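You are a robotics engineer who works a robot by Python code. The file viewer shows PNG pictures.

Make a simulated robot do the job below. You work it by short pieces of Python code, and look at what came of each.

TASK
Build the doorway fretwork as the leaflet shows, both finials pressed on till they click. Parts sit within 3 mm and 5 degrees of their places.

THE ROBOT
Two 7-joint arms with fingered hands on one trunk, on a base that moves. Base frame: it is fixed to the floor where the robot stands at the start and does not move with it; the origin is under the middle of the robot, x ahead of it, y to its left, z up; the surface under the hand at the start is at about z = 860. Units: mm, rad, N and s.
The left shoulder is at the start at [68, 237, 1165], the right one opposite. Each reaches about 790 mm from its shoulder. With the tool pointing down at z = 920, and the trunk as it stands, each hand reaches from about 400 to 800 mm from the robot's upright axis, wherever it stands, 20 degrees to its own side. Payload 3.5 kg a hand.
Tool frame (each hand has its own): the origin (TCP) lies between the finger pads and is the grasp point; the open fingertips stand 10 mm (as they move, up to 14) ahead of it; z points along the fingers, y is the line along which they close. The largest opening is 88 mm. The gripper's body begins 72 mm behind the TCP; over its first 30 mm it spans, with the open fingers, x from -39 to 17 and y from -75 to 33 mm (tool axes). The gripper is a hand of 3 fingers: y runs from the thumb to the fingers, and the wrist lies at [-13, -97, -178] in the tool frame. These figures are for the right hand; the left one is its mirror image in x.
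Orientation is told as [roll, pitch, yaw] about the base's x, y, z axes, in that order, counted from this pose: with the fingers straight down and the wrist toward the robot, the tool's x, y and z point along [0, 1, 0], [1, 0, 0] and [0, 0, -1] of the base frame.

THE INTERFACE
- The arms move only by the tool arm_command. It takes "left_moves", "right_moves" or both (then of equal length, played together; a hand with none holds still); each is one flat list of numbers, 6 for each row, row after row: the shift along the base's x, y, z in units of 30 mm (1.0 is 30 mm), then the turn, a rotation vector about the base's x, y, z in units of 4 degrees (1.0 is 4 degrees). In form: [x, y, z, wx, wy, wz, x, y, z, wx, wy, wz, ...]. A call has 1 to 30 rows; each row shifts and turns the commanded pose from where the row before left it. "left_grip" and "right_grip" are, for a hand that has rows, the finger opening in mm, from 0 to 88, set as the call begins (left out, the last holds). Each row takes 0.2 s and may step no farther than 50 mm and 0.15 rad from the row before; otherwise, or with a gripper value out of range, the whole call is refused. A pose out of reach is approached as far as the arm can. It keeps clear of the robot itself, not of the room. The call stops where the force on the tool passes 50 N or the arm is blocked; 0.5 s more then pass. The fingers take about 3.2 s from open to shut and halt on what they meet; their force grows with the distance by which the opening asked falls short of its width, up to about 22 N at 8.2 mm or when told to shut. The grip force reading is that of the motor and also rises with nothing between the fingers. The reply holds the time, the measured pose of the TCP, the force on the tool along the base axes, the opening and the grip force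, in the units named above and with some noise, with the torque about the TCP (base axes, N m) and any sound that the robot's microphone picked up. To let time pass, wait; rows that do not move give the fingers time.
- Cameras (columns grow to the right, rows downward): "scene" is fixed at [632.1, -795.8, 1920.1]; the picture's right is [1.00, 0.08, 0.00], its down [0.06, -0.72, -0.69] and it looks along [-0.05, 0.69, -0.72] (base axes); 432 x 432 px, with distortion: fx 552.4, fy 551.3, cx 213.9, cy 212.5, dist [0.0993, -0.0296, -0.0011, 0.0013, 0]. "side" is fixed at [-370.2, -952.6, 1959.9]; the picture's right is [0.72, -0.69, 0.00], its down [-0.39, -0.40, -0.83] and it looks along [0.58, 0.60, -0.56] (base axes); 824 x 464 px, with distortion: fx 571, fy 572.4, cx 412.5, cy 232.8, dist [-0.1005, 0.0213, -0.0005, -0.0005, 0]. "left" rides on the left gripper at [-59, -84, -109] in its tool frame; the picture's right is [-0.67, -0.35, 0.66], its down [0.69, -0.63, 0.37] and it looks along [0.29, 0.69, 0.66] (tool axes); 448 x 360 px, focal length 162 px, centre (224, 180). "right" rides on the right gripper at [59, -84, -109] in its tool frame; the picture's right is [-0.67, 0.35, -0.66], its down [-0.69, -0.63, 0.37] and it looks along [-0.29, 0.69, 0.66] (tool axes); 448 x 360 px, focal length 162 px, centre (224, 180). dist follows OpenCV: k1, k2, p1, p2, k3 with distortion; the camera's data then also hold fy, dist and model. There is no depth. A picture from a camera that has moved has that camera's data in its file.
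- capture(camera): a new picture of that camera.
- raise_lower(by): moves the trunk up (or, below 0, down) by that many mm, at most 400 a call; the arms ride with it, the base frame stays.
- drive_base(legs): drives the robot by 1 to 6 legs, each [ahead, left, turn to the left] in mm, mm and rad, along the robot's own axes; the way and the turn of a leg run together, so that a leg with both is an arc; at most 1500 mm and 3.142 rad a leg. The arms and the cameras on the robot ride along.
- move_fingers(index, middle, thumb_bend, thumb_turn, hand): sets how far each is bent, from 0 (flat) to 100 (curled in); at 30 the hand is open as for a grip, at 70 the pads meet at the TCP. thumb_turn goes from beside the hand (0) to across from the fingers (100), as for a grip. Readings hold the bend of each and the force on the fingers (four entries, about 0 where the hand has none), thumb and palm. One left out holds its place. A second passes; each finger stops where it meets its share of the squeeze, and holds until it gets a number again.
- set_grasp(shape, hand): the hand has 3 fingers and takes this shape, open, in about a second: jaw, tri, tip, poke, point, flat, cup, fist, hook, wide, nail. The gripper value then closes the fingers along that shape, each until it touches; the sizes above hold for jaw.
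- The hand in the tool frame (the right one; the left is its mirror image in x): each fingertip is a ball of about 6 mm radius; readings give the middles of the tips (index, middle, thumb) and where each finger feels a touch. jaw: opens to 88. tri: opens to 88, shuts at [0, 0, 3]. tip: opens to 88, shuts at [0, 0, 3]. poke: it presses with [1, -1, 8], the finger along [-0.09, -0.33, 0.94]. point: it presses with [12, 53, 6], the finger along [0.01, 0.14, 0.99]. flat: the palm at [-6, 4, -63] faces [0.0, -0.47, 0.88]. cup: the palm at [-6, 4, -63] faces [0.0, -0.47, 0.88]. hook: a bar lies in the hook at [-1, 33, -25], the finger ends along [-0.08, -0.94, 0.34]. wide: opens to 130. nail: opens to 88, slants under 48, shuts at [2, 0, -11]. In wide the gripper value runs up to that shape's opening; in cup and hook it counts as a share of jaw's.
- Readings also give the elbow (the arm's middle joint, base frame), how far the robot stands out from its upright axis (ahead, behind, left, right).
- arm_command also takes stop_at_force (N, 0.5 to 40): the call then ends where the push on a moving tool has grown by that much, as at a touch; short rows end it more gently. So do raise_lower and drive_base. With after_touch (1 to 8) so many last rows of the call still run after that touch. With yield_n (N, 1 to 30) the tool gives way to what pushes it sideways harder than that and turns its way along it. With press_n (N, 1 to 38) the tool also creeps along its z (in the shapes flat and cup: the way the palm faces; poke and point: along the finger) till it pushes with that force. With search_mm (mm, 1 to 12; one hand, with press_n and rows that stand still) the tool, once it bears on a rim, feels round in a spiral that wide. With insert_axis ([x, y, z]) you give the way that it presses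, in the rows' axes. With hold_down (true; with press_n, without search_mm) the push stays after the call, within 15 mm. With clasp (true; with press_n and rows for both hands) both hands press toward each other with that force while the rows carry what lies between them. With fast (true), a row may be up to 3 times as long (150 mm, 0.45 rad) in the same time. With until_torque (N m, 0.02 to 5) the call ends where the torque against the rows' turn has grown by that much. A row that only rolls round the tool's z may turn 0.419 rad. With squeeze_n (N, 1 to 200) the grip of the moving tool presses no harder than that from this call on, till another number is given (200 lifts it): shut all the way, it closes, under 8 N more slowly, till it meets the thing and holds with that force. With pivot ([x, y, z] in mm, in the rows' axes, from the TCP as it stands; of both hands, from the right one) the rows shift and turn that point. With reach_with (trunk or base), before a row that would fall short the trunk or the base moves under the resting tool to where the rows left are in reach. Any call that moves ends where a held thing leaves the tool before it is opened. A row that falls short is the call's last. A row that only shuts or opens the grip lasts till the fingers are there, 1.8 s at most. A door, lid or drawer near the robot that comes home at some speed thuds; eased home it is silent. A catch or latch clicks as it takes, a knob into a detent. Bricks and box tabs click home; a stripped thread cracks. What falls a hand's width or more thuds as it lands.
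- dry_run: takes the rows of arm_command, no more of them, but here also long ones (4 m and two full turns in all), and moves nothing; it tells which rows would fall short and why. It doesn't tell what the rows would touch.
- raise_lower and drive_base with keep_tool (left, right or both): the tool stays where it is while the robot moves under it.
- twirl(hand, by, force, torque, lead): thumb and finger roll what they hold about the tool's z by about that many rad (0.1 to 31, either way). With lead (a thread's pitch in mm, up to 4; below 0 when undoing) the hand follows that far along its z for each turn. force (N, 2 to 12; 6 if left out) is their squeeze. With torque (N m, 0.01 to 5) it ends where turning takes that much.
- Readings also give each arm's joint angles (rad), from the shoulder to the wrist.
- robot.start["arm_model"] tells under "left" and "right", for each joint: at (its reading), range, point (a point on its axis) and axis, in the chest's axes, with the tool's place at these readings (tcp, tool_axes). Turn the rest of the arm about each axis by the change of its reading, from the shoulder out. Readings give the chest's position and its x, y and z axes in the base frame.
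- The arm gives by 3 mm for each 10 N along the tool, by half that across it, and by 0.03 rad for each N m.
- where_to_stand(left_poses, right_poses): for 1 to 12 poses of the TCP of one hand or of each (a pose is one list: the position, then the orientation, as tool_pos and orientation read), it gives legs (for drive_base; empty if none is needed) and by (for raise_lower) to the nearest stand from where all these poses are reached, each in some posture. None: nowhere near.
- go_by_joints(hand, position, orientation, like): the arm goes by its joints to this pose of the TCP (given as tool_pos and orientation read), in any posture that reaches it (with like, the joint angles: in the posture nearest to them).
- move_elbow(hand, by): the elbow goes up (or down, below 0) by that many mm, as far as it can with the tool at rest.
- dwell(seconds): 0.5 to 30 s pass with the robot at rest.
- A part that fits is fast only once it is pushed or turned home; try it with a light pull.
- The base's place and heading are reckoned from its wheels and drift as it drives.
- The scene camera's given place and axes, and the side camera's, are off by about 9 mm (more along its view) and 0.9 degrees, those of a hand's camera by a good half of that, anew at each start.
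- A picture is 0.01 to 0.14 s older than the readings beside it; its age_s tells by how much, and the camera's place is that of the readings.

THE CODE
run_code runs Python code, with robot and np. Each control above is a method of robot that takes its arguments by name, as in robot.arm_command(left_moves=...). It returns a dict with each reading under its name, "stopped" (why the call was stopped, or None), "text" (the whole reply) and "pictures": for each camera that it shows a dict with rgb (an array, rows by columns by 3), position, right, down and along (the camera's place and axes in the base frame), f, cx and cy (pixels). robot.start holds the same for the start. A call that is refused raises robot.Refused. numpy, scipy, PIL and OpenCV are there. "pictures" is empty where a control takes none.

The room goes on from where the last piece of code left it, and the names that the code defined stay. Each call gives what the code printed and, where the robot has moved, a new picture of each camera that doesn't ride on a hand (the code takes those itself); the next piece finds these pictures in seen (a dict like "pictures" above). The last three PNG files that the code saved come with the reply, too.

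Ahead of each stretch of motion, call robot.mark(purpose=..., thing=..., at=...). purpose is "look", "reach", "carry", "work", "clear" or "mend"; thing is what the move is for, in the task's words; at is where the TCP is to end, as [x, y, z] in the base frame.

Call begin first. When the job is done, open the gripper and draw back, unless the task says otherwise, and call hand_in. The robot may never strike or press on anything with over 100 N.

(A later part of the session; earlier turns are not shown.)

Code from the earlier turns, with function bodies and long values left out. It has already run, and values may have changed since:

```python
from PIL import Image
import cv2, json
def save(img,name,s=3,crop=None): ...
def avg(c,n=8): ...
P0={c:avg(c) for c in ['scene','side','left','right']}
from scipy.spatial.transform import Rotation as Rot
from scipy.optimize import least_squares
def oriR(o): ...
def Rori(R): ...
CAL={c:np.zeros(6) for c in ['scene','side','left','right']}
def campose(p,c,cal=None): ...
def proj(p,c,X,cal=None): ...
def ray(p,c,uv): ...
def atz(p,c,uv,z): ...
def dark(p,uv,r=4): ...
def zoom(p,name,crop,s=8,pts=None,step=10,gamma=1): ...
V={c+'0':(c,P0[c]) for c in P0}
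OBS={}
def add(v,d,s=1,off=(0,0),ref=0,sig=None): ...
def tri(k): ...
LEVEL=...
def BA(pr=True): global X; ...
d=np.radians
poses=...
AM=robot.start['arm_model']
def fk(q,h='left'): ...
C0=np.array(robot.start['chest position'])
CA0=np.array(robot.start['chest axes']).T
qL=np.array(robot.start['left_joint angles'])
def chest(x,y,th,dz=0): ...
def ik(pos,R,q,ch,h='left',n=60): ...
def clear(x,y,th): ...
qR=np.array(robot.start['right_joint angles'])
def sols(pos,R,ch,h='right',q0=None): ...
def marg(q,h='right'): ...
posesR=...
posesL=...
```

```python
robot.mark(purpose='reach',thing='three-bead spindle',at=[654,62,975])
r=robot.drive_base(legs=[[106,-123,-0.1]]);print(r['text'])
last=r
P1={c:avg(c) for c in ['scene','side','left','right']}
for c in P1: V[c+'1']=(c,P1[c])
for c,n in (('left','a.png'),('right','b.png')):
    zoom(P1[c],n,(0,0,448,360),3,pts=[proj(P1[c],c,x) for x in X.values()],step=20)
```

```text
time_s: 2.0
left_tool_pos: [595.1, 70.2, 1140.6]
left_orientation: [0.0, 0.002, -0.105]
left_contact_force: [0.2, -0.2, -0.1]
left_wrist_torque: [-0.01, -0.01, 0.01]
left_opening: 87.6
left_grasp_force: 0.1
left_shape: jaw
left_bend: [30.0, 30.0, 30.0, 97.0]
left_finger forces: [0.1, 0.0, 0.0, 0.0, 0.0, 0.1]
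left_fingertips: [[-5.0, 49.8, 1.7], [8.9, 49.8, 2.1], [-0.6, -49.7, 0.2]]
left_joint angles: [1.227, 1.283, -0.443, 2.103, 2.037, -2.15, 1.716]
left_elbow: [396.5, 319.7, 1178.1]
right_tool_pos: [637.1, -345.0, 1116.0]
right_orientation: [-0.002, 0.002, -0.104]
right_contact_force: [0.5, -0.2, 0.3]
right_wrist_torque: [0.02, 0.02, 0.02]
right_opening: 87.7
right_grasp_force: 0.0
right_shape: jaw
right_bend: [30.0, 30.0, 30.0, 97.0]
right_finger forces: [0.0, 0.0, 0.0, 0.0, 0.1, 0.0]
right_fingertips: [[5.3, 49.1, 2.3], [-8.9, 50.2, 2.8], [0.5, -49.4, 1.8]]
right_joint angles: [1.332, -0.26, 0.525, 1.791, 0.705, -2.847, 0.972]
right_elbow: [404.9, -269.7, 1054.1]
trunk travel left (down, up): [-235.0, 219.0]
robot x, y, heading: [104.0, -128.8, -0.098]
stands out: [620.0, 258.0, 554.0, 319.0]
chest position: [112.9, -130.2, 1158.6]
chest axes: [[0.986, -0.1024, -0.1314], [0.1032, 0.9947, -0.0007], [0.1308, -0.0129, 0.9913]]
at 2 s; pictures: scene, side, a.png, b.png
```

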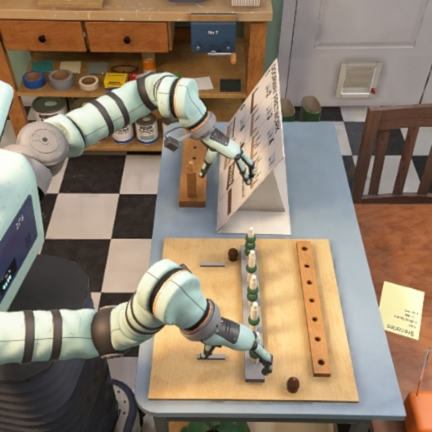

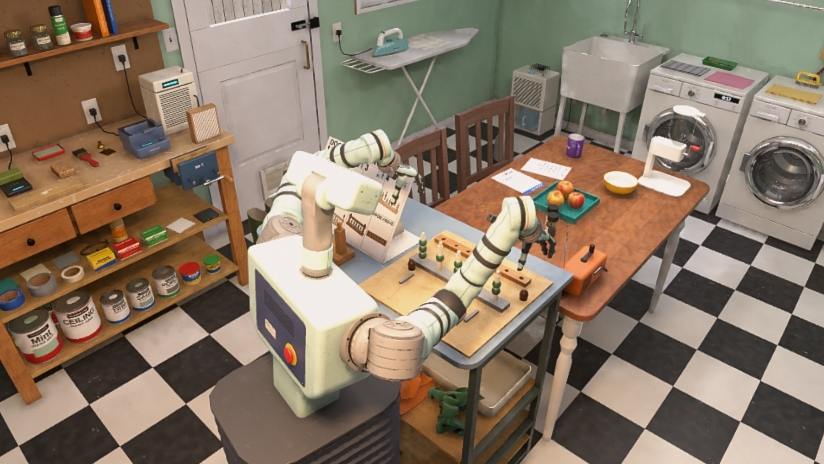

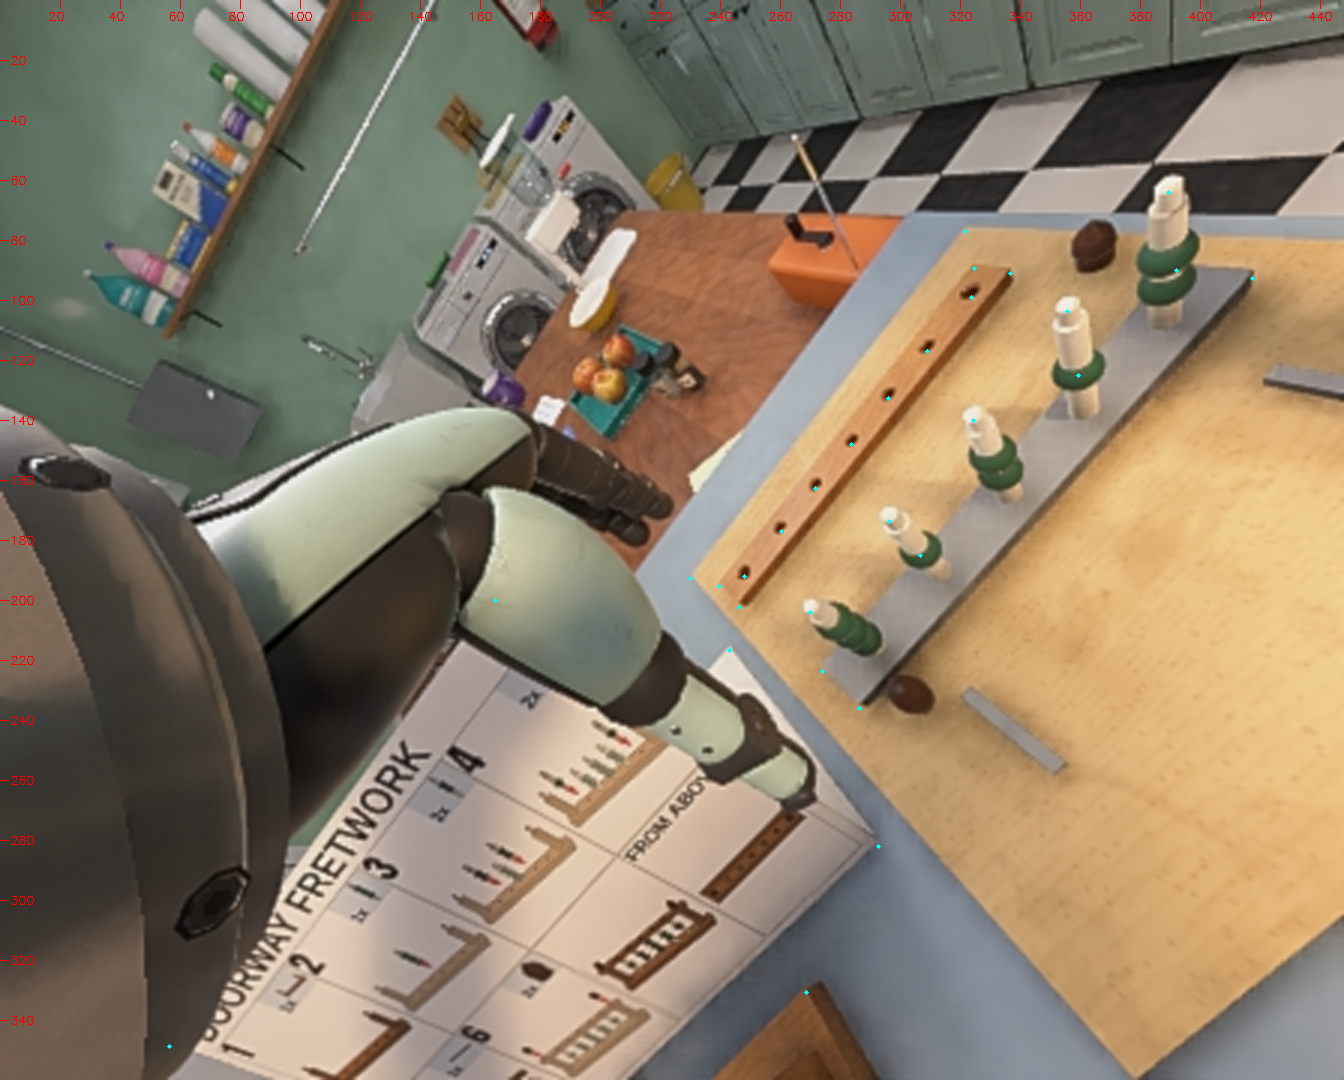

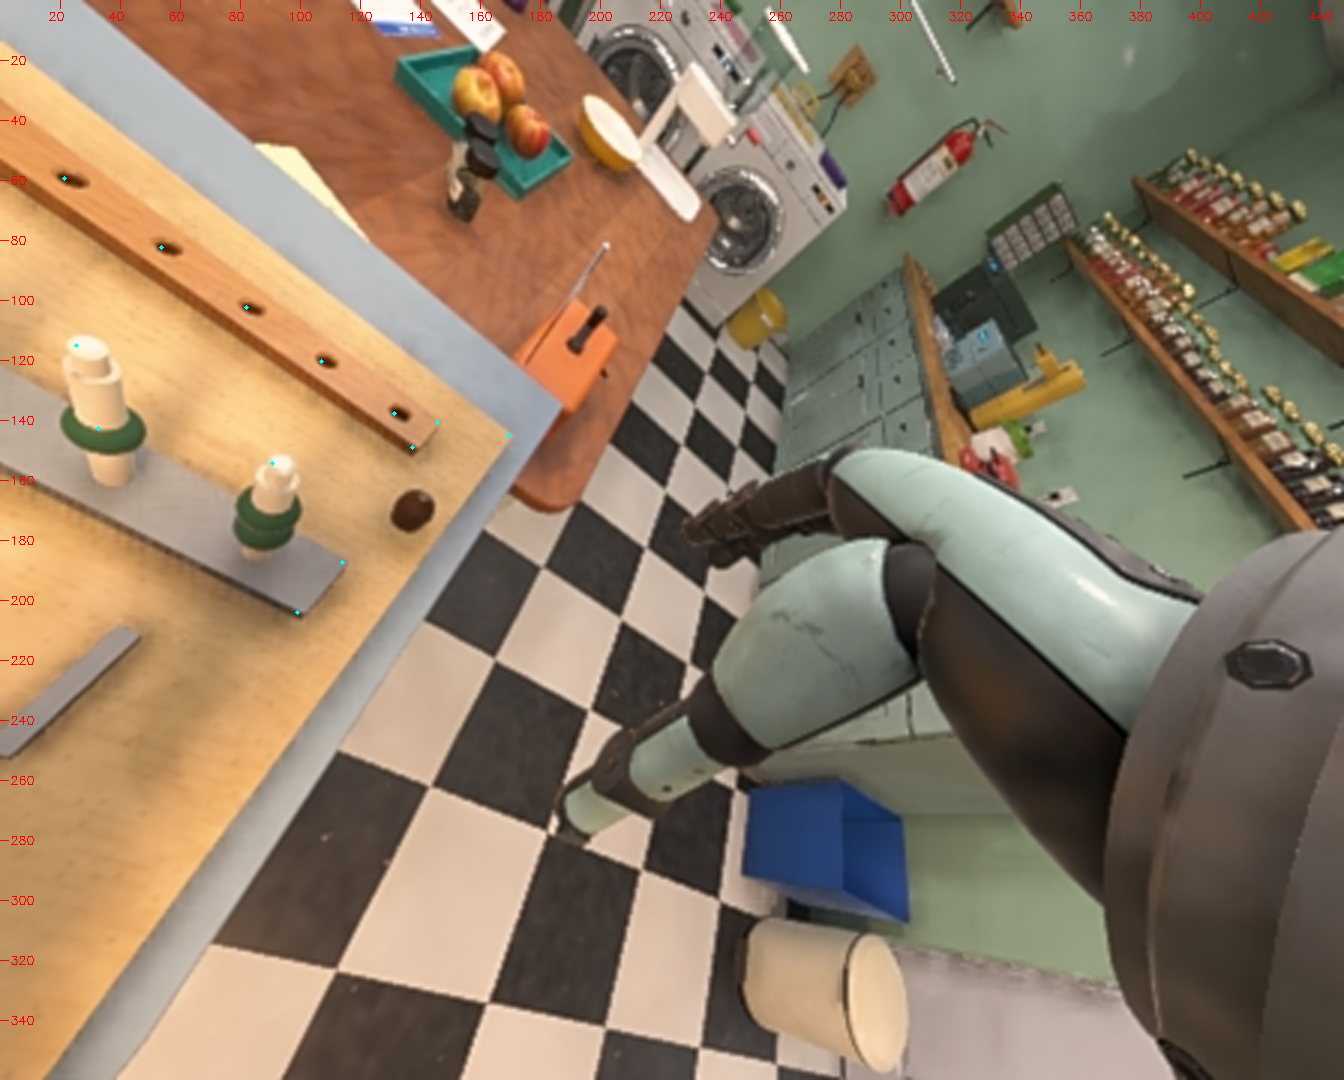

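```python
def planeview(p,c,o,ex,ey,w,h,s):
    xs,ys=np.meshgrid((np.arange(int(w*s))+.5)/s,(np.arange(int(h*s))+.5)/s)
    Pw=np.array(o)+xs.reshape(-1,1)*np.array(ex)+ys.reshape(-1,1)*np.array(ey)
    uv=proj(p,c,Pw).reshape(xs.shape+(2,)).astype(np.float32)-.5
    return cv2.remap(p['rgb'],uv[...,0],uv[...,1],cv2.INTER_CUBIC)
un=lambda v:np.array(v)/np.linalg.norm(v)
Image.fromarray(planeview(P1['left'],'left',X['lTL'],un(X['lTR']-X['lTL']),un(X['lBL']-X['lTL']),420,300,3.5)).save('a.png')
zoom(P1['left'],'b.png',(220,50,448,270),6)
zoom(P1['right'],'c.png',(0,50,180,220),7)
print([robot.capture(camera='left')['pictures']['left']['position'] for i in range(4)])
print([robot.capture(camera='left')['pictures']['left']['along'] for i in range(4)])
```

```text
[array([ 508.8,   19.5, 1250.6]), array([ 508.8,   19.5, 1250.6]), array([ 508.8,   19.5, 1250.6]), array([ 508.8,   19.5, 1250.6])]
[array([ 0.7184,  0.2103, -0.6632]), array([ 0.7184,  0.2103, -0.6632]), array([ 0.7184,  0.2103, -0.6632]), array([ 0.7184,  0.2103, -0.6632])]
at 2 s; pictures: a.png, b.png, c.png
```

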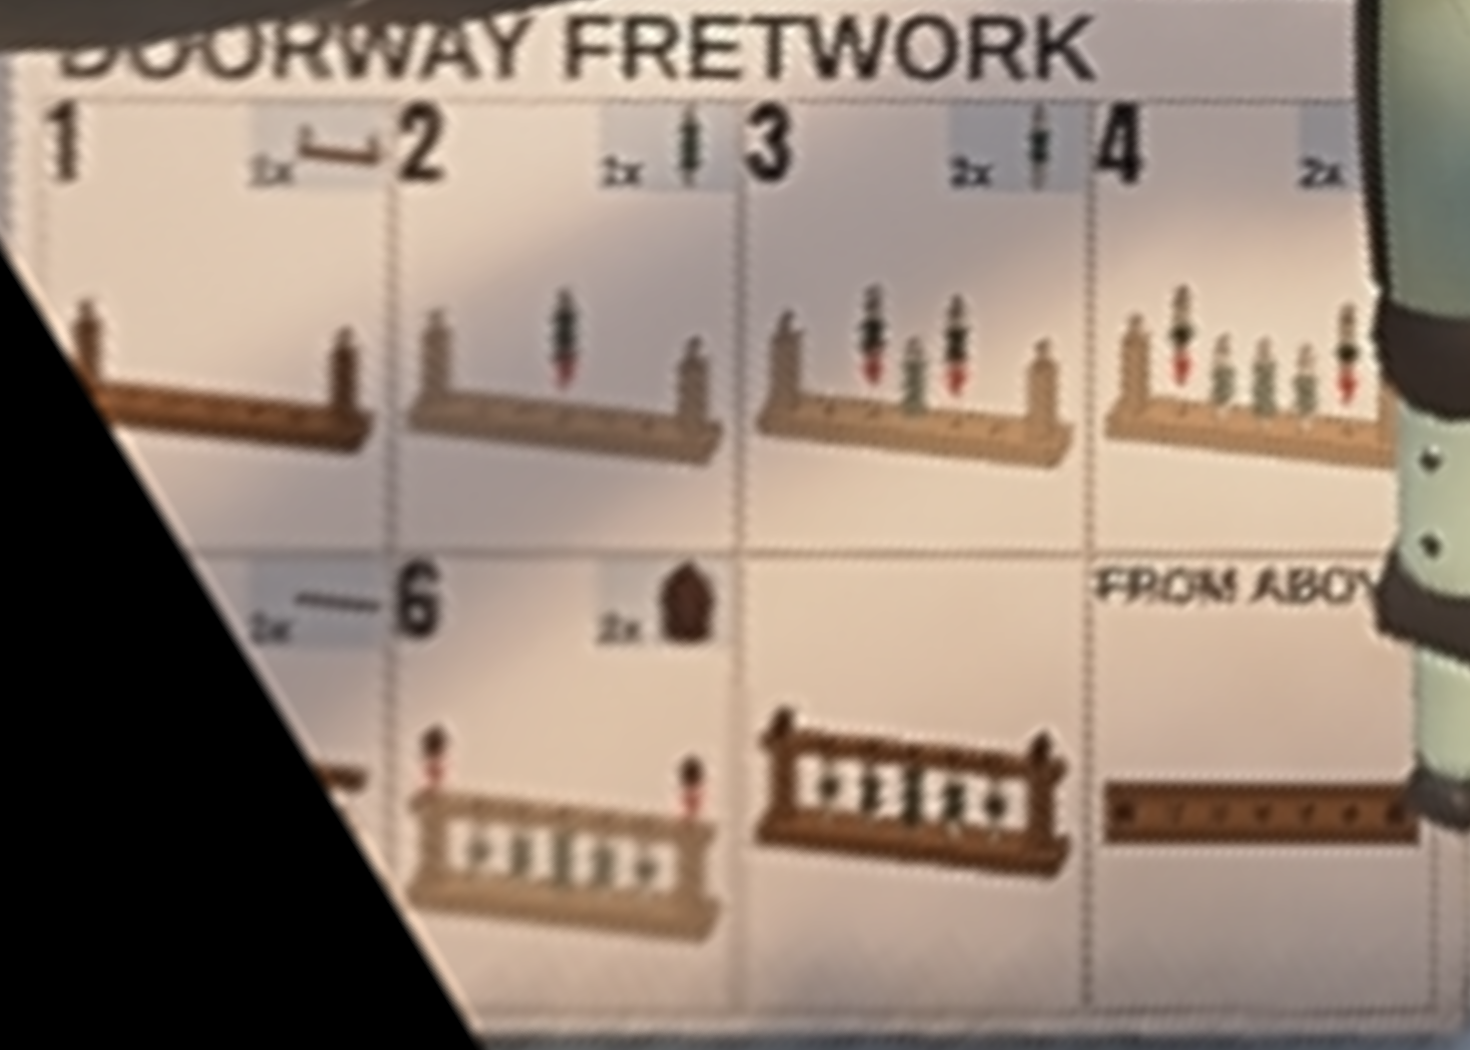

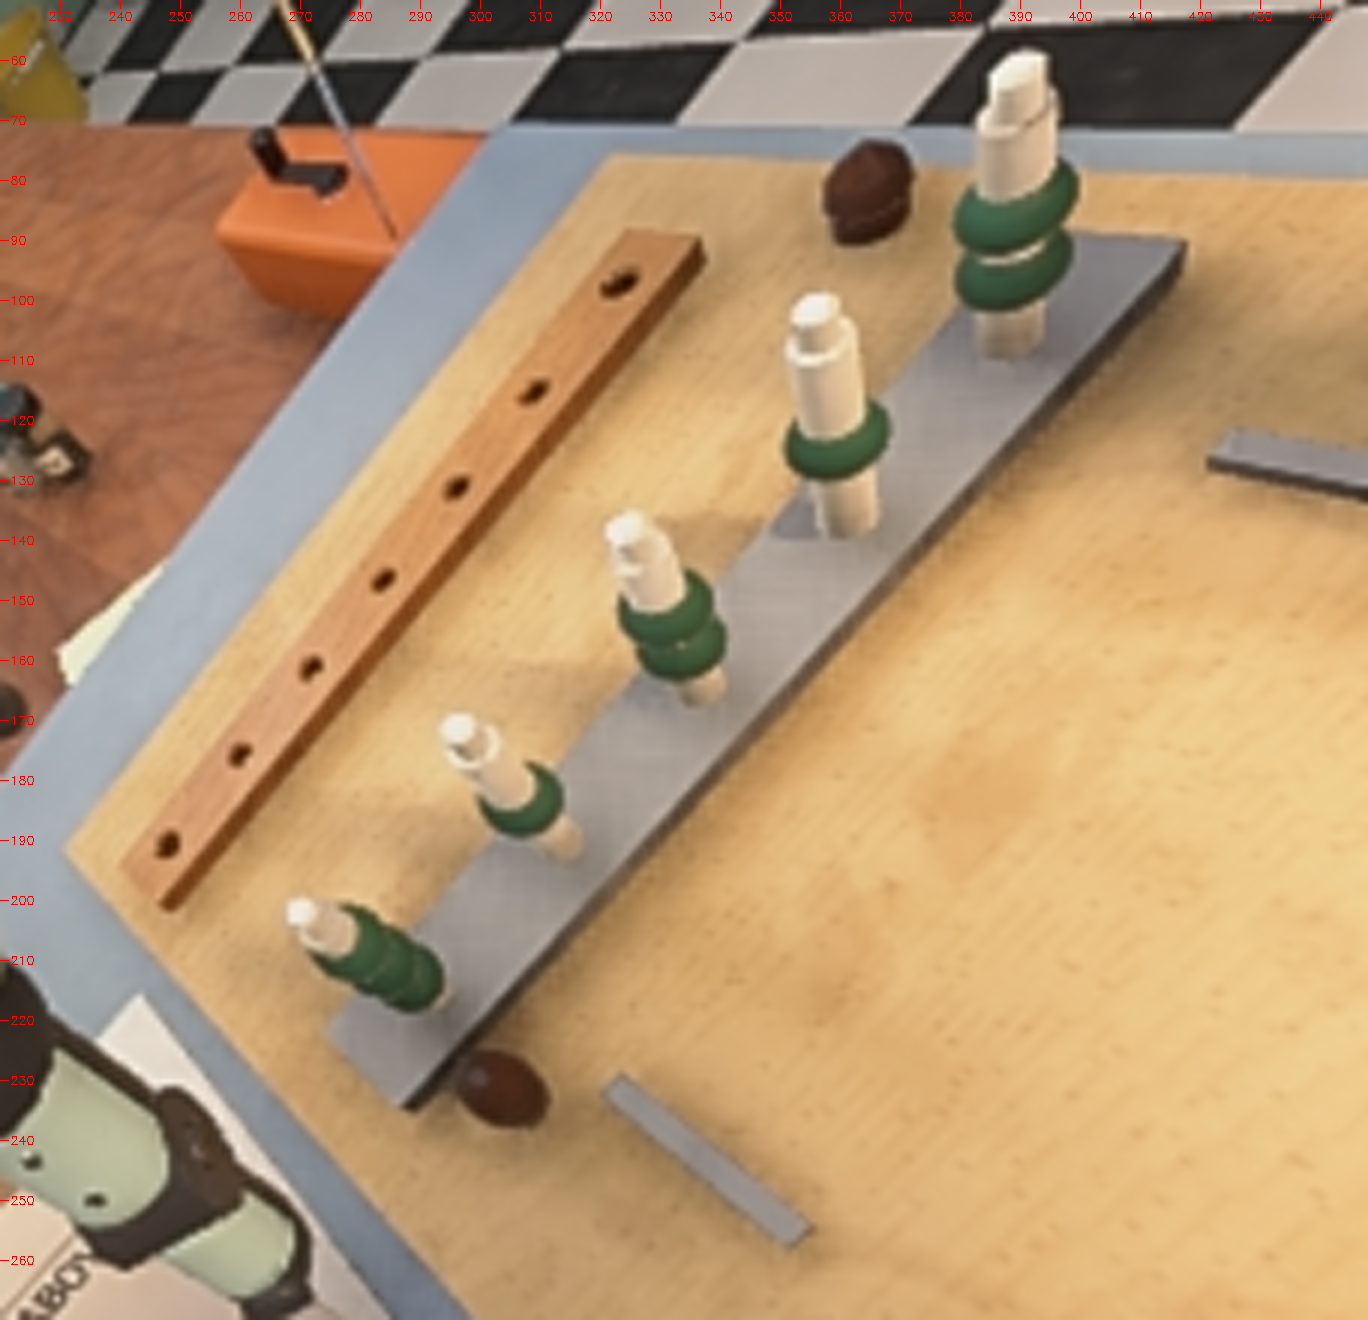

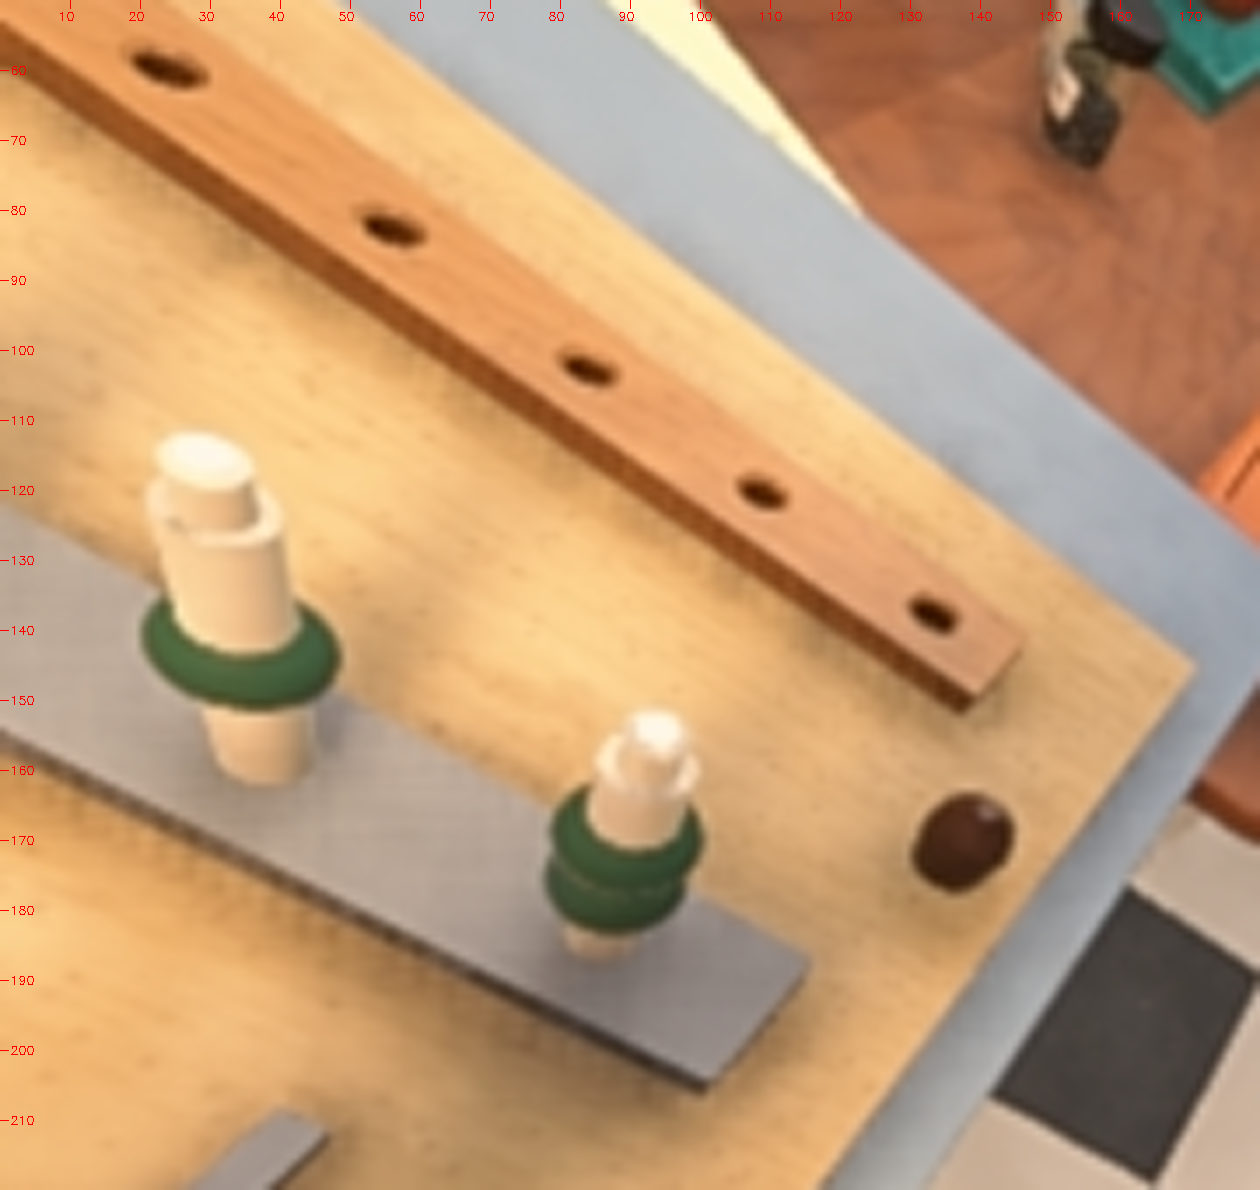

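```python
add('left1',dict(r1=(168,846),r2=(240,755),r3=(311,668),r4=(383,579),r5=(456,487),r6=(533,392),r7=(619,284)),6,(220,50),ref=4)
add('left1',dict(t1=(301,914),t2=(458,731),t3=(625,530),t4=(816,310),t5=(1020,72),bFL=(65,850),bFR=(610,154),aNL=(162,898),aFL=(120,863),aNR=(700,236),aFR=(626,229),kNL=(400,1103),kFL=(327,1031),kNR=(1186,242),bead2=(522,799),bead4=(837,437),lback=(141,993)),6,(220,50))
add('left1',dict(bNL=(1135,1077),lBR=(881,838),cFR=(810,983)),3)
add('right1',dict(r3=(171,69),r4=(394,229),r5=(590,370),r6=(763,494),r7=(934,617),t4=(204,460),t5=(657,733),bead4=(241,647),aNR=(977,698),aFR=(1029,638),bFR=(1197,664),kNR=(707,1079),kFR=(813,960)),7,(0,50))
STAND={v:(0 if v.endswith('0') else 1) for v in V};CUR=1
TOOLOBS=[] # (cam, tool point, uv, sigma)
def relcam(p,r,h):
    R=oriR(r[h+'_orientation']);t=np.array(r[h+'_tool_pos']);q=dict(p)
    q['position']=R.T@(p['position']-t)
    for k in('right','down','along'): q[k]=R.T@p[k]
    return q
for rr,PP in ((robot.start,P0),(last,P1)):
    for h in('left','right'):
        q=relcam(PP[h],rr,h);print(h,q['position'].round(2),q['right'].round(4),q['along'].round(4))
def BA(pr=True):
    global X,SOFF
    keys=sorted({k for v,k in OBS if tri(k) is not None});cams=list(CAL)
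    hv=[v for v in V if V[v][0] in('left','right') and any(vv==v for vv,k in OBS)]
    x0=np.concatenate([CAL[c] for c in cams]+[np.zeros(6*len(hv))]+[np.zeros(3*CUR)]+[tri(k) for k in keys])
    o1=24+6*len(hv);o=o1+3*CUR
    byv={v:[(keys.index(k),uv,s) for (vv,k),(uv,s) in OBS.items() if vv==v and k in keys] for v in V}
    def f(x,rep=False):
        r=[];Pn=x[o:].reshape(-1,3);so=x[o1:o].reshape(-1,3)
        for i,c in enumerate(cams):
            h=.55 if c in('left','right') else 1
            r+=list(x[6*i:6*i+6]/(h*np.array([4,4,7,.009,.009,.009])))
        r+=list((x[24:o1].reshape(-1,6)/[.3,.3,.3,.001,.001,.001]).ravel())
        r+=list((so/[5,5,.01]).ravel())
        for v,L in byv.items():
            if not L: continue
            c,p=V[v];i=cams.index(c);cal=x[6*i:6*i+6];W=Pn[[l[0] for l in L]]
            if v in hv:
                j=hv.index(v);cal=cal+x[24+6*j:30+6*j]
                if STAND[v]!=CUR:
                    a=so[STAND[v]];W=W+np.stack([a[0]-a[2]*W[:,1],a[1]+a[2]*W[:,0],0*W[:,0]],1)
            e=proj(p,c,W,cal)-np.array([l[1] for l in L])
            if rep: print(v,'rms',np.sqrt((e**2).mean()).round(2),[(keys[l[0]],ee.round(1).tolist()) for l,ee in zip(L,e) if np.abs(ee).max()>.9])
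            r+=list((e/np.array([l[2] for l in L])[:,None]).ravel())
        for c,p,W,uv,s in TOOLOBS:
            i=cams.index(c);e=proj(p,c,W,x[6*i:6*i+6])-uv;r+=list(e/s)
            if rep: print('tool',c,e.round(1))
        for g in LEVEL:
            z=np.array([Pn[keys.index(k),2] for k in g if k in keys]);r+=list((z-z.mean())/.3)
        for k,(w,s) in KNOWN.items(): r+=list((Pn[keys.index(k)]-w)/s)
        return np.array(r)
    s=least_squares(f,x0,loss='soft_l1',f_scale=2,x_scale='jac',max_nfev=15);f(s.x,True)
    for i,c in enumerate(cams): CAL[c]=s.x[6*i:6*i+6];print(c,CAL[c][:3].round(1),np.degrees(CAL[c][3:]).round(2))
    X=dict(zip(keys,s.x[o:].reshape(-1,3)));SOFF=s.x[o1:o];print('stand',SOFF.round(4))
    sd=np.sqrt(np.diag(np.linalg.inv(s.jac.T@s.jac)))[o:].reshape(-1,3)
    for k,e in zip(keys,sd):
        if pr is True or k[0] in pr: print(k,X[k].round(1),e.round(1))
KNOWN={}
BA('thprf')
def sphere_outline(p,c,W,rad,n=40):
    t,_=campose(p,c);a=un(W-t);u=un(np.cross(a,[0,0,1.]));v=np.cross(a,u)
    return list(proj(p,c,np.array([W+rad*(np.cos(k)*u+np.sin(k)*v) for k in np.linspace(0,2*np.pi,n,endpoint=False)])))
def tipsW(r,h): return np.array(r[h+'_fingertips'])@oriR(r[h+'_orientation']).T+r[h+'_tool_pos']
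for h,n in(('left','a.png'),('right','b.png')):
    zoom(P1[h],n,(165,150,285,290),8,pts=sum([sphere_outline(P1[h],h,w,6) for w in tipsW(last,h)],[]),gamma=.6)
```

```text
left [ -58.78  -82.8  -108.72] [-0.669  -0.3469  0.6572] [0.2861 0.696  0.6586]
right [  58.28  -84.31 -108.63] [-0.6705  0.3481 -0.6552] [-0.2852  0.6944  0.6608]
left [ -59.47  -80.73 -109.84] [-0.6715 -0.3485  0.6539] [0.2844 0.6937 0.6618]
right [  58.56  -83.37 -110.85] [-0.6702  0.3479 -0.6556] [-0.285   0.6949  0.6602]
scene0 rms 0.21 []
side0 rms 0.2 []
left0 rms 0.19 []
right0 rms 0.18 []
left1 rms 0.26 [('aNL', [-0.1, 1.1])]
right1 rms 0.2 []
scene [ 2.1  1.5 -6.5] [0.35 0.1  0.1 ]
side [1.3 1.1 8.4] [-0.12  0.13 -0.33]
left [-1.1  2.  -0.5] [-0.13  0.26  0.16]
right [ 1.1  1.1 -0.5] [0.07 0.21 0.08]
stand [-2.1025  1.9198  0.0009]
f1 [616.8  66.8 887.3] [2.8 2.6 3.9]
f2 [ 752.8 -261.8  886.8] [3.5 3.6 5.8]
h1 [481.2 519.1 887.2] [3.1 4.3 3.3]
h2 [484.3 469.4 887.1] [3.  4.  3.3]
h3 [487.6 419.5 887.2] [3.  3.7 3.3]
h5 [494.1 320.6 887.2] [2.8 3.2 3.3]
pL [ 477.6  572.  1004.2] [3.3 5.1 3. ]
pR [ 497.5  265.5 1004.2] [2.7 3.1 3. ]
r1 [790.6  97.7 887.2] [3.  2.4 3.1]
r2 [794.6  43.4 887.2] [2.9 2.3 3.1]
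r3 [798.   -6.2 887.3] [2.9 2.2 3.1]
r4 [801.2 -55.4 887.2] [2.9 2.1 3.1]
r5 [ 804.5 -104.7  887.2] [2.9 2.  3.1]
r6 [ 807.5 -154.3  887.3] [2.8 2.  3.1]
r7 [ 811.  -208.3  887.3] [2.8 2.  3.1]
t1 [656.7  59.7 991. ] [2.6 2.2 2.6]
t2 [660.8  -9.  990.9] [2.5 2.  2.6]
t3 [666.2 -77.8 991.1] [2.5 1.9 2.6]
t4 [ 669.9 -147.1  991.1] [2.4 1.8 2.6]
t5 [ 674.6 -216.4  991. ] [2.4 1.8 2.6]
at 2 s; pictures: a.png, b.png
```

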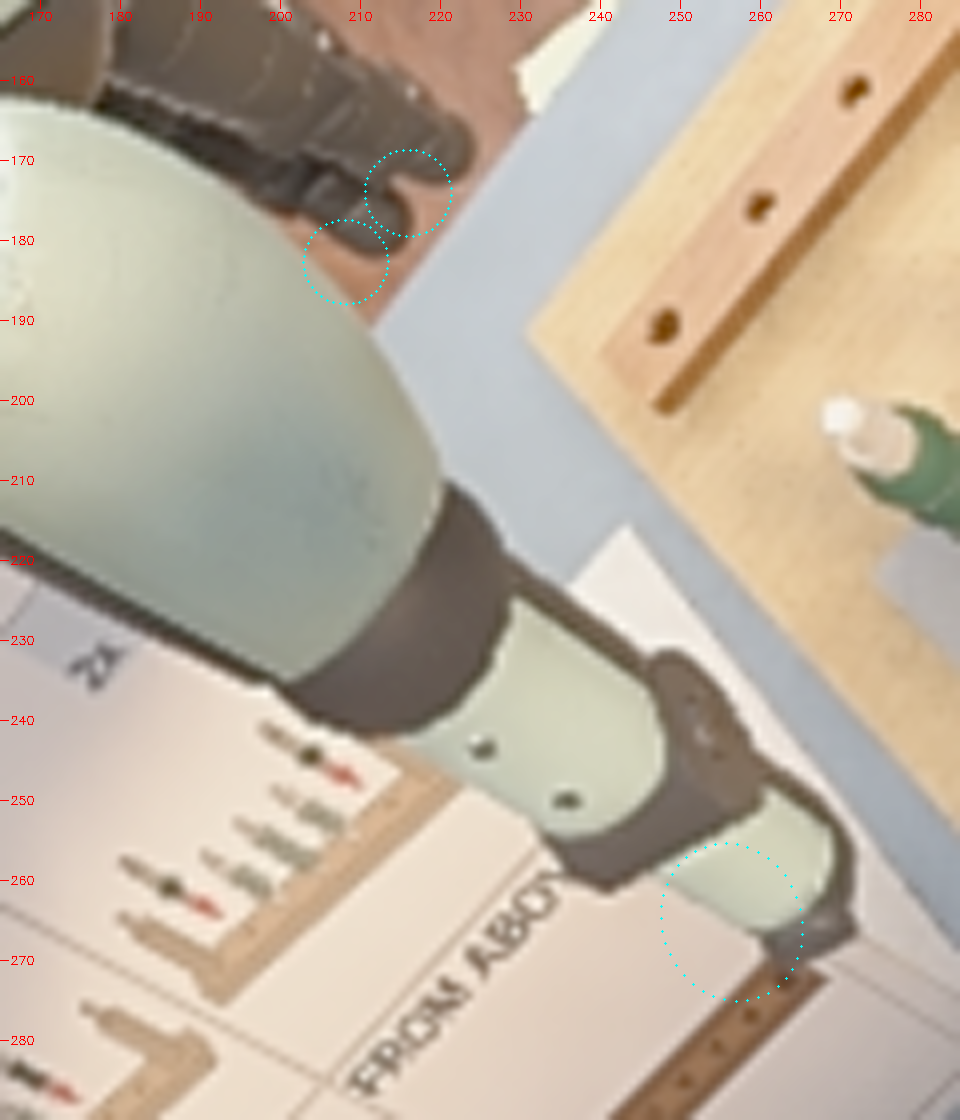

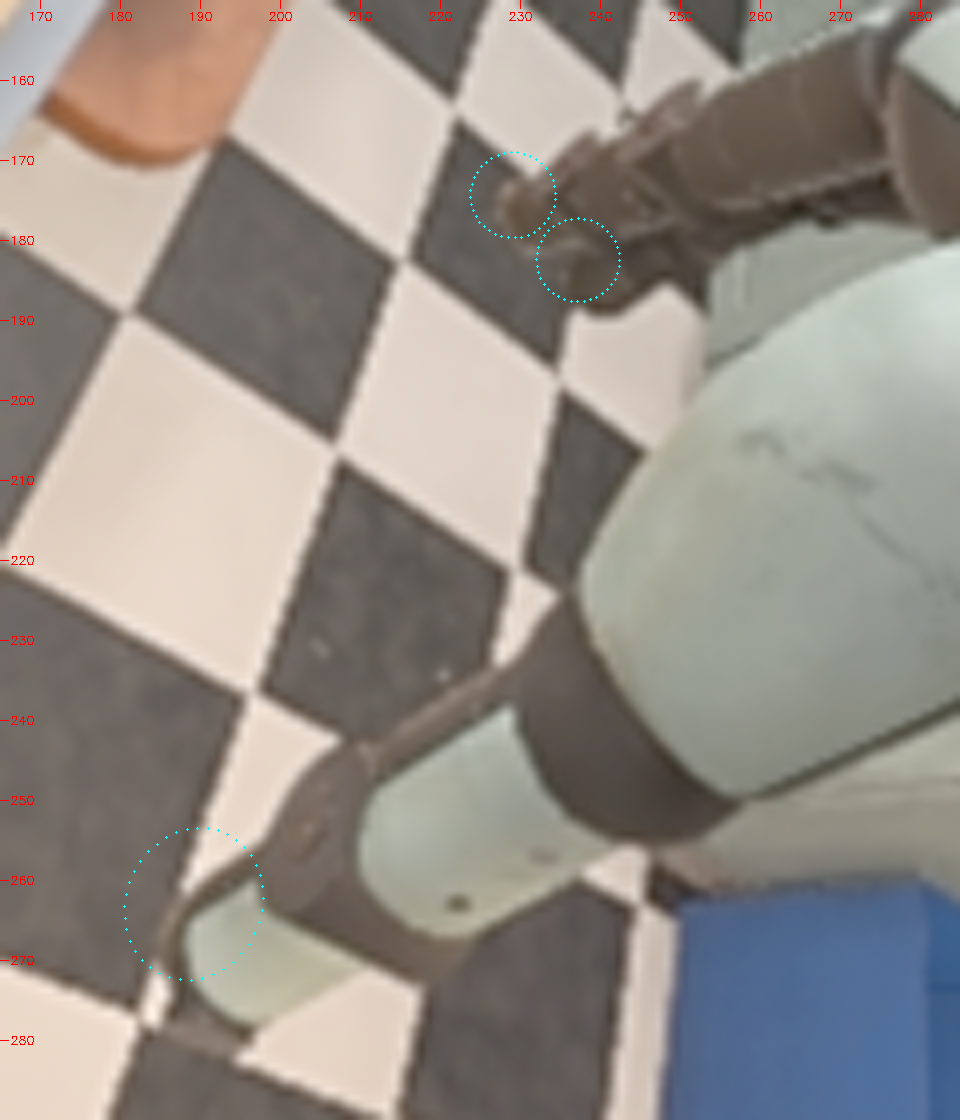

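```python
print(robot.capture(camera='left').keys())
NOM={}
for h,sg in(('left',-1),('right',1)):
    al=un([-sg*.2851,.6948,.6603]);ri=un([-.6703,sg*.3479,-sg*.6555]);dn=np.cross(al,ri)
    NOM[h]=dict(position=np.array([sg*58.8,-83.7,-109.1]),right=ri,down=dn,along=al,f=161.9,cx=224.,cy=180.)
ft=lambda r,h,i:np.array(r[h+'_fingertips'][i])
TOOLOBS=[('left',NOM['left'],ft(last,'left',0),np.array([218.9,167.8]),.6),('left',NOM['left'],ft(last,'left',1),np.array([211.1,176.8]),.6),
('right',NOM['right'],ft(last,'right',0),np.array([232.7,176]),.6),('right',NOM['right'],ft(last,'right',1),np.array([240.6,184.2]),.6)]
BA('thpf')
ims=[]
for PP,rr in((P0,robot.start),(P1,last)):
    row=[]
    for c in('scene','side'):
        for h in('left','right'):
            u,v=proj(PP[c],c,np.array(rr[h+'_tool_pos'])).astype(int)
            row.append(zoom(PP[c],None,(u-36,v-22,u+36,v+18),10,pts=sum([sphere_outline(PP[c],c,w,6,24) for w in tipsW(rr,h)],[]),gamma=.7))
    ims.append(np.vstack([np.hstack(row[:2]),np.hstack(row[2:])]))
Image.fromarray(ims[0]).save('a.png');Image.fromarray(ims[1]).save('b.png')
```

```text
dict_keys(['stopped', 'text', 'taken', 'pictures'])
scene0 rms 0.2 []
side0 rms 0.2 []
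left0 rms 0.18 []
right0 rms 0.19 []
left1 rms 0.26 [('aNL', [-0.1, 1.1])]
right1 rms 0.21 []
tool left [-0.2  0.3]
tool left [-0.1 -0. ]
tool right [-0.1  0. ]
tool right [ 0.  -0.1]
scene [ 2.6 -0.  -7.4] [0.44 0.08 0.01]
side [0.9 0.9 4.3] [-0.07  0.01 -0.36]
left [-4.7  6.3 -0.2] [-0.18  0.21  0.14]
right [-1.1 -1.1 -1.9] [0.17 0.12 0.06]
stand [-1.8669  1.0668  0.001 ]
f1 [616.8  72.7 885.9] [2.4 1.6 3.6]
f2 [ 753.8 -257.4  885.4] [3.2 3.2 5.5]
h1 [480.  527.5 885.9] [2.5 3.  2.8]
h2 [483.1 477.5 885.8] [2.4 2.7 2.8]
h3 [486.6 427.2 885.9] [2.3 2.5 2.8]
h5 [493.1 327.8 885.9] [2.2 2.  2.8]
pL [ 476.3  580.9 1003.4] [2.6 4.  2.6]
pR [ 496.6  272.3 1003.4] [2.1 1.9 2.6]
t1 [656.9  65.6 990.1] [2.2 0.9 2.1]
t2 [661.1  -3.6 990. ] [2.1 0.8 2.1]
t3 [666.6 -72.7 990.2] [2.1 0.7 2.1]
t4 [ 670.4 -142.4  990.1] [2.  0.7 2.1]
t5 [ 675.1 -212.   990.1] [2.  0.8 2.1]
at 2 s; pictures: a.png, b.png
```

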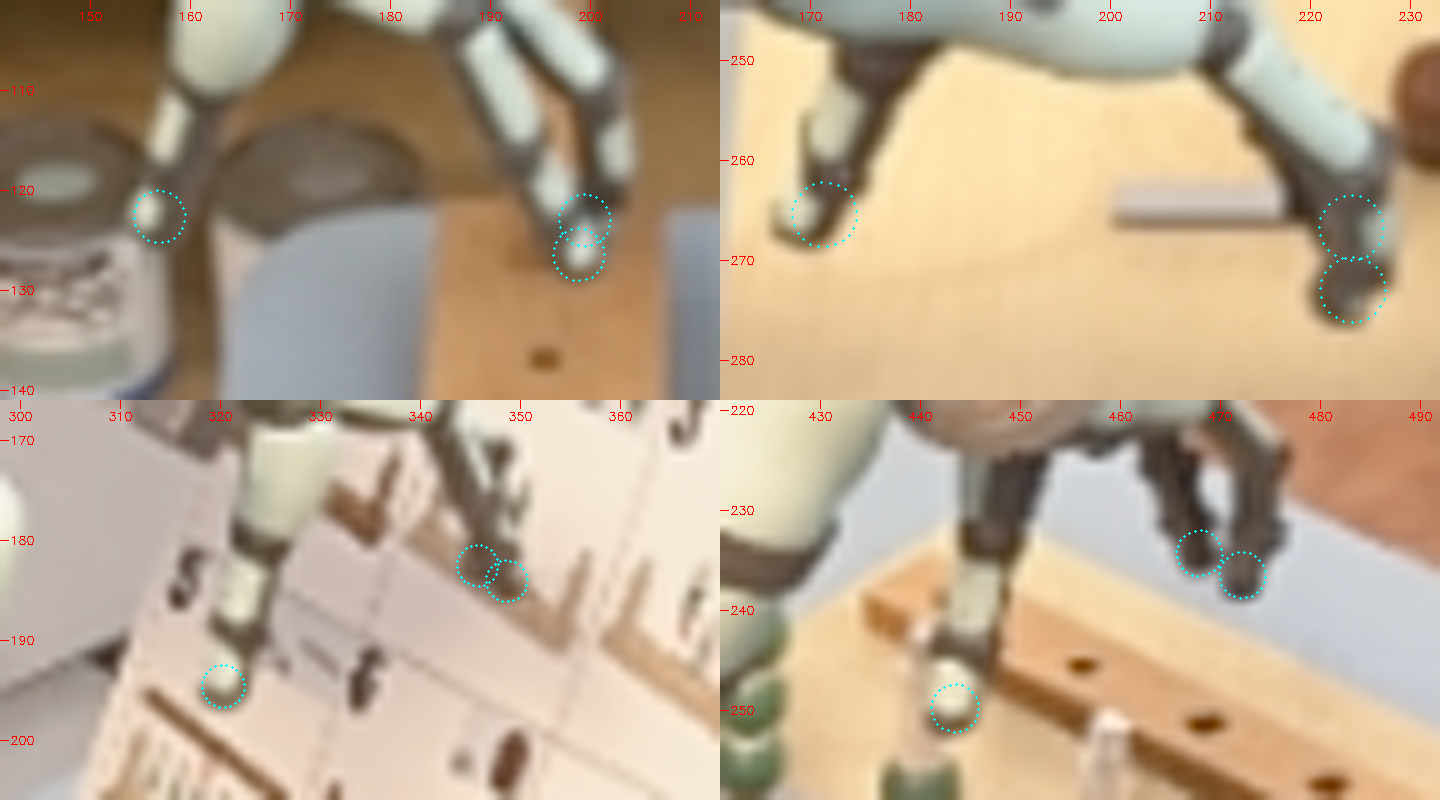

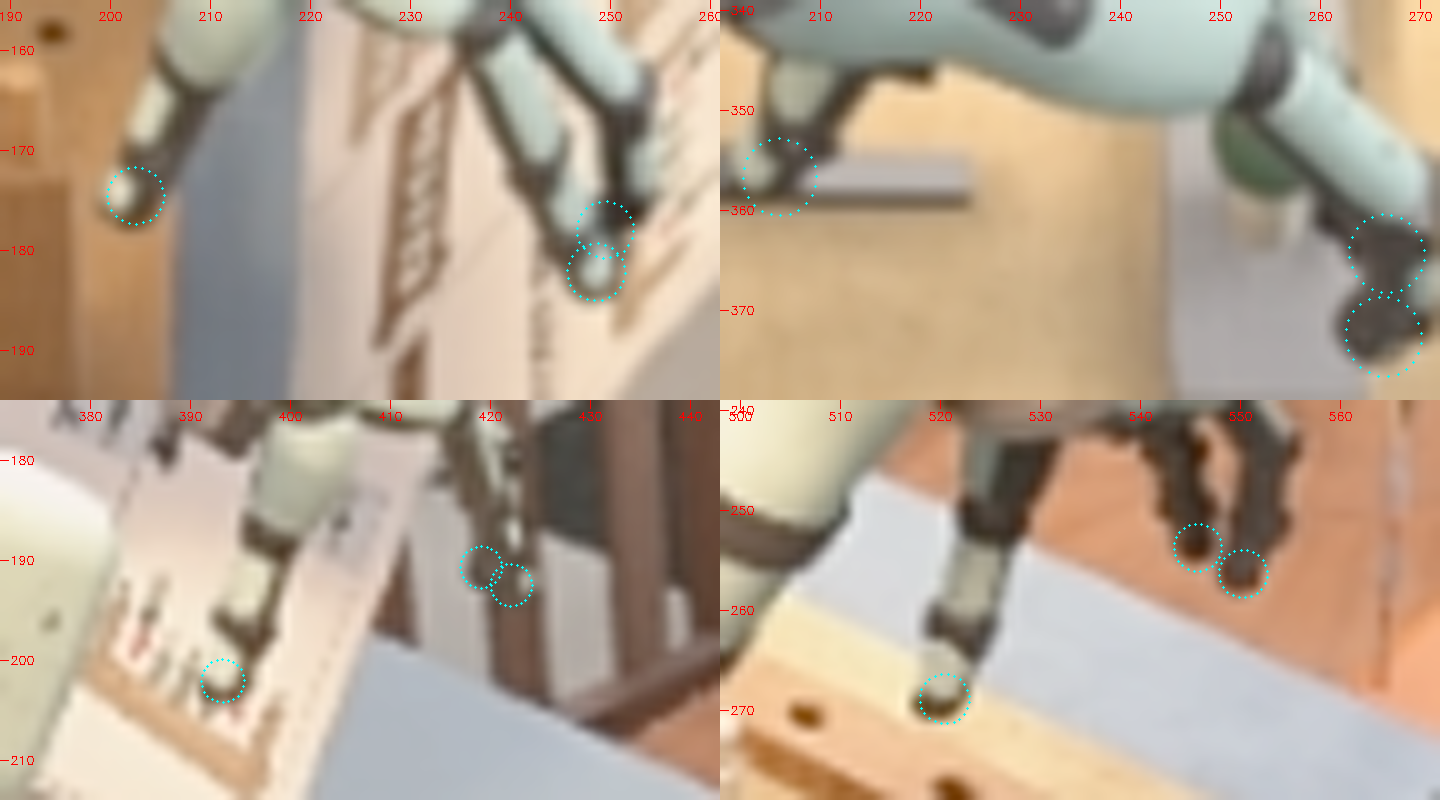

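```python
def circ(c,rad,n=36,ax=(0,0,1)):
    a=un(ax);u=un(np.cross(a,[0,1.,0]));v=np.cross(a,u)
    return np.array([np.array(c)+rad*(np.cos(k)*u+np.sin(k)*v) for k in np.linspace(0,2*np.pi,n,endpoint=False)])
def sideview(p,c,W,z0,z1,hw=22,s=9):
    t,_=campose(p,c);a=un((W-t)*[1,1,0]);ex=np.cross(a,[0,0,1.])
    im=planeview(p,c,np.array([W[0],W[1],z1])-hw*ex,ex,[0,0,-1.],2*hw,z1-z0,s)
    for z in range(int(z0)//5*5+5,int(z1),5):
        y=int((z1-z)*s);cv2.line(im,(0,y),(12,y),(255,0,0),1);cv2.putText(im,str(z),(14,y+4),0,.4,(255,0,0),1)
        for x in range(-15,16,5): cv2.circle(im,(int((hw+x)*s),y),1,(0,255,255) if x else (255,0,0),-1)
    return im
Image.fromarray(np.hstack([sideview(P0['right'],'right',X['t1'],875,1000),sideview(P0['left'],'left',X['t1'],875,1000),sideview(P1['side'],'side',X['t1'],875,1000),sideview(P1['left'],'left',X['t5'],875,1000)])).save('a.png')
Image.fromarray(np.hstack([sideview(P1['left'],'left',X['f2'],855,915),sideview(P1['side'],'side',X['f2'],855,915),sideview(P1['side'],'side',X['f1'],855,915),sideview(P0['left'],'left',X['f1'],855,915)])).save('b.png')
Image.fromarray(np.hstack([sideview(P0['side'],'side',X['pR'],875,1015,s=8),sideview(P0['scene'],'scene',X['pR'],875,1015,s=8),sideview(P0['left'],'left',X['pL'],875,1015,s=8)])).save('c.png')
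print({k:X[k].round(1) for k in X if k[0] in 'bka'})
```

```text
{'aFL': array([805.8, 129.4, 886.8]), 'aFR': array([ 829.9, -227.4,  886.8]), 'aNL': array([771.4, 125.8, 886.7]), 'aNR': array([ 797.3, -229.3,  886.7]), 'bFL': array([856.2, 154. , 870. ]), 'bFR': array([ 884. , -272.7,  870. ]), 'bNL': array([438.7, 125.7, 872.2]), 'bNR': array([ 467.6, -300.5,  869.9]), 'bead2': array([661.4,  -3.8, 932.2]), 'bead4': array([ 670.2, -142.6,  932.4]), 'kFL': array([673.2, 106.1, 886.4]), 'kFR': array([ 697. , -250.5,  886.3]), 'kNL': array([635.1, 103.3, 886.4]), 'kNR': array([ 658.2, -252.3,  886.4])}
at 2 s; pictures: a.png, b.png, c.png
```

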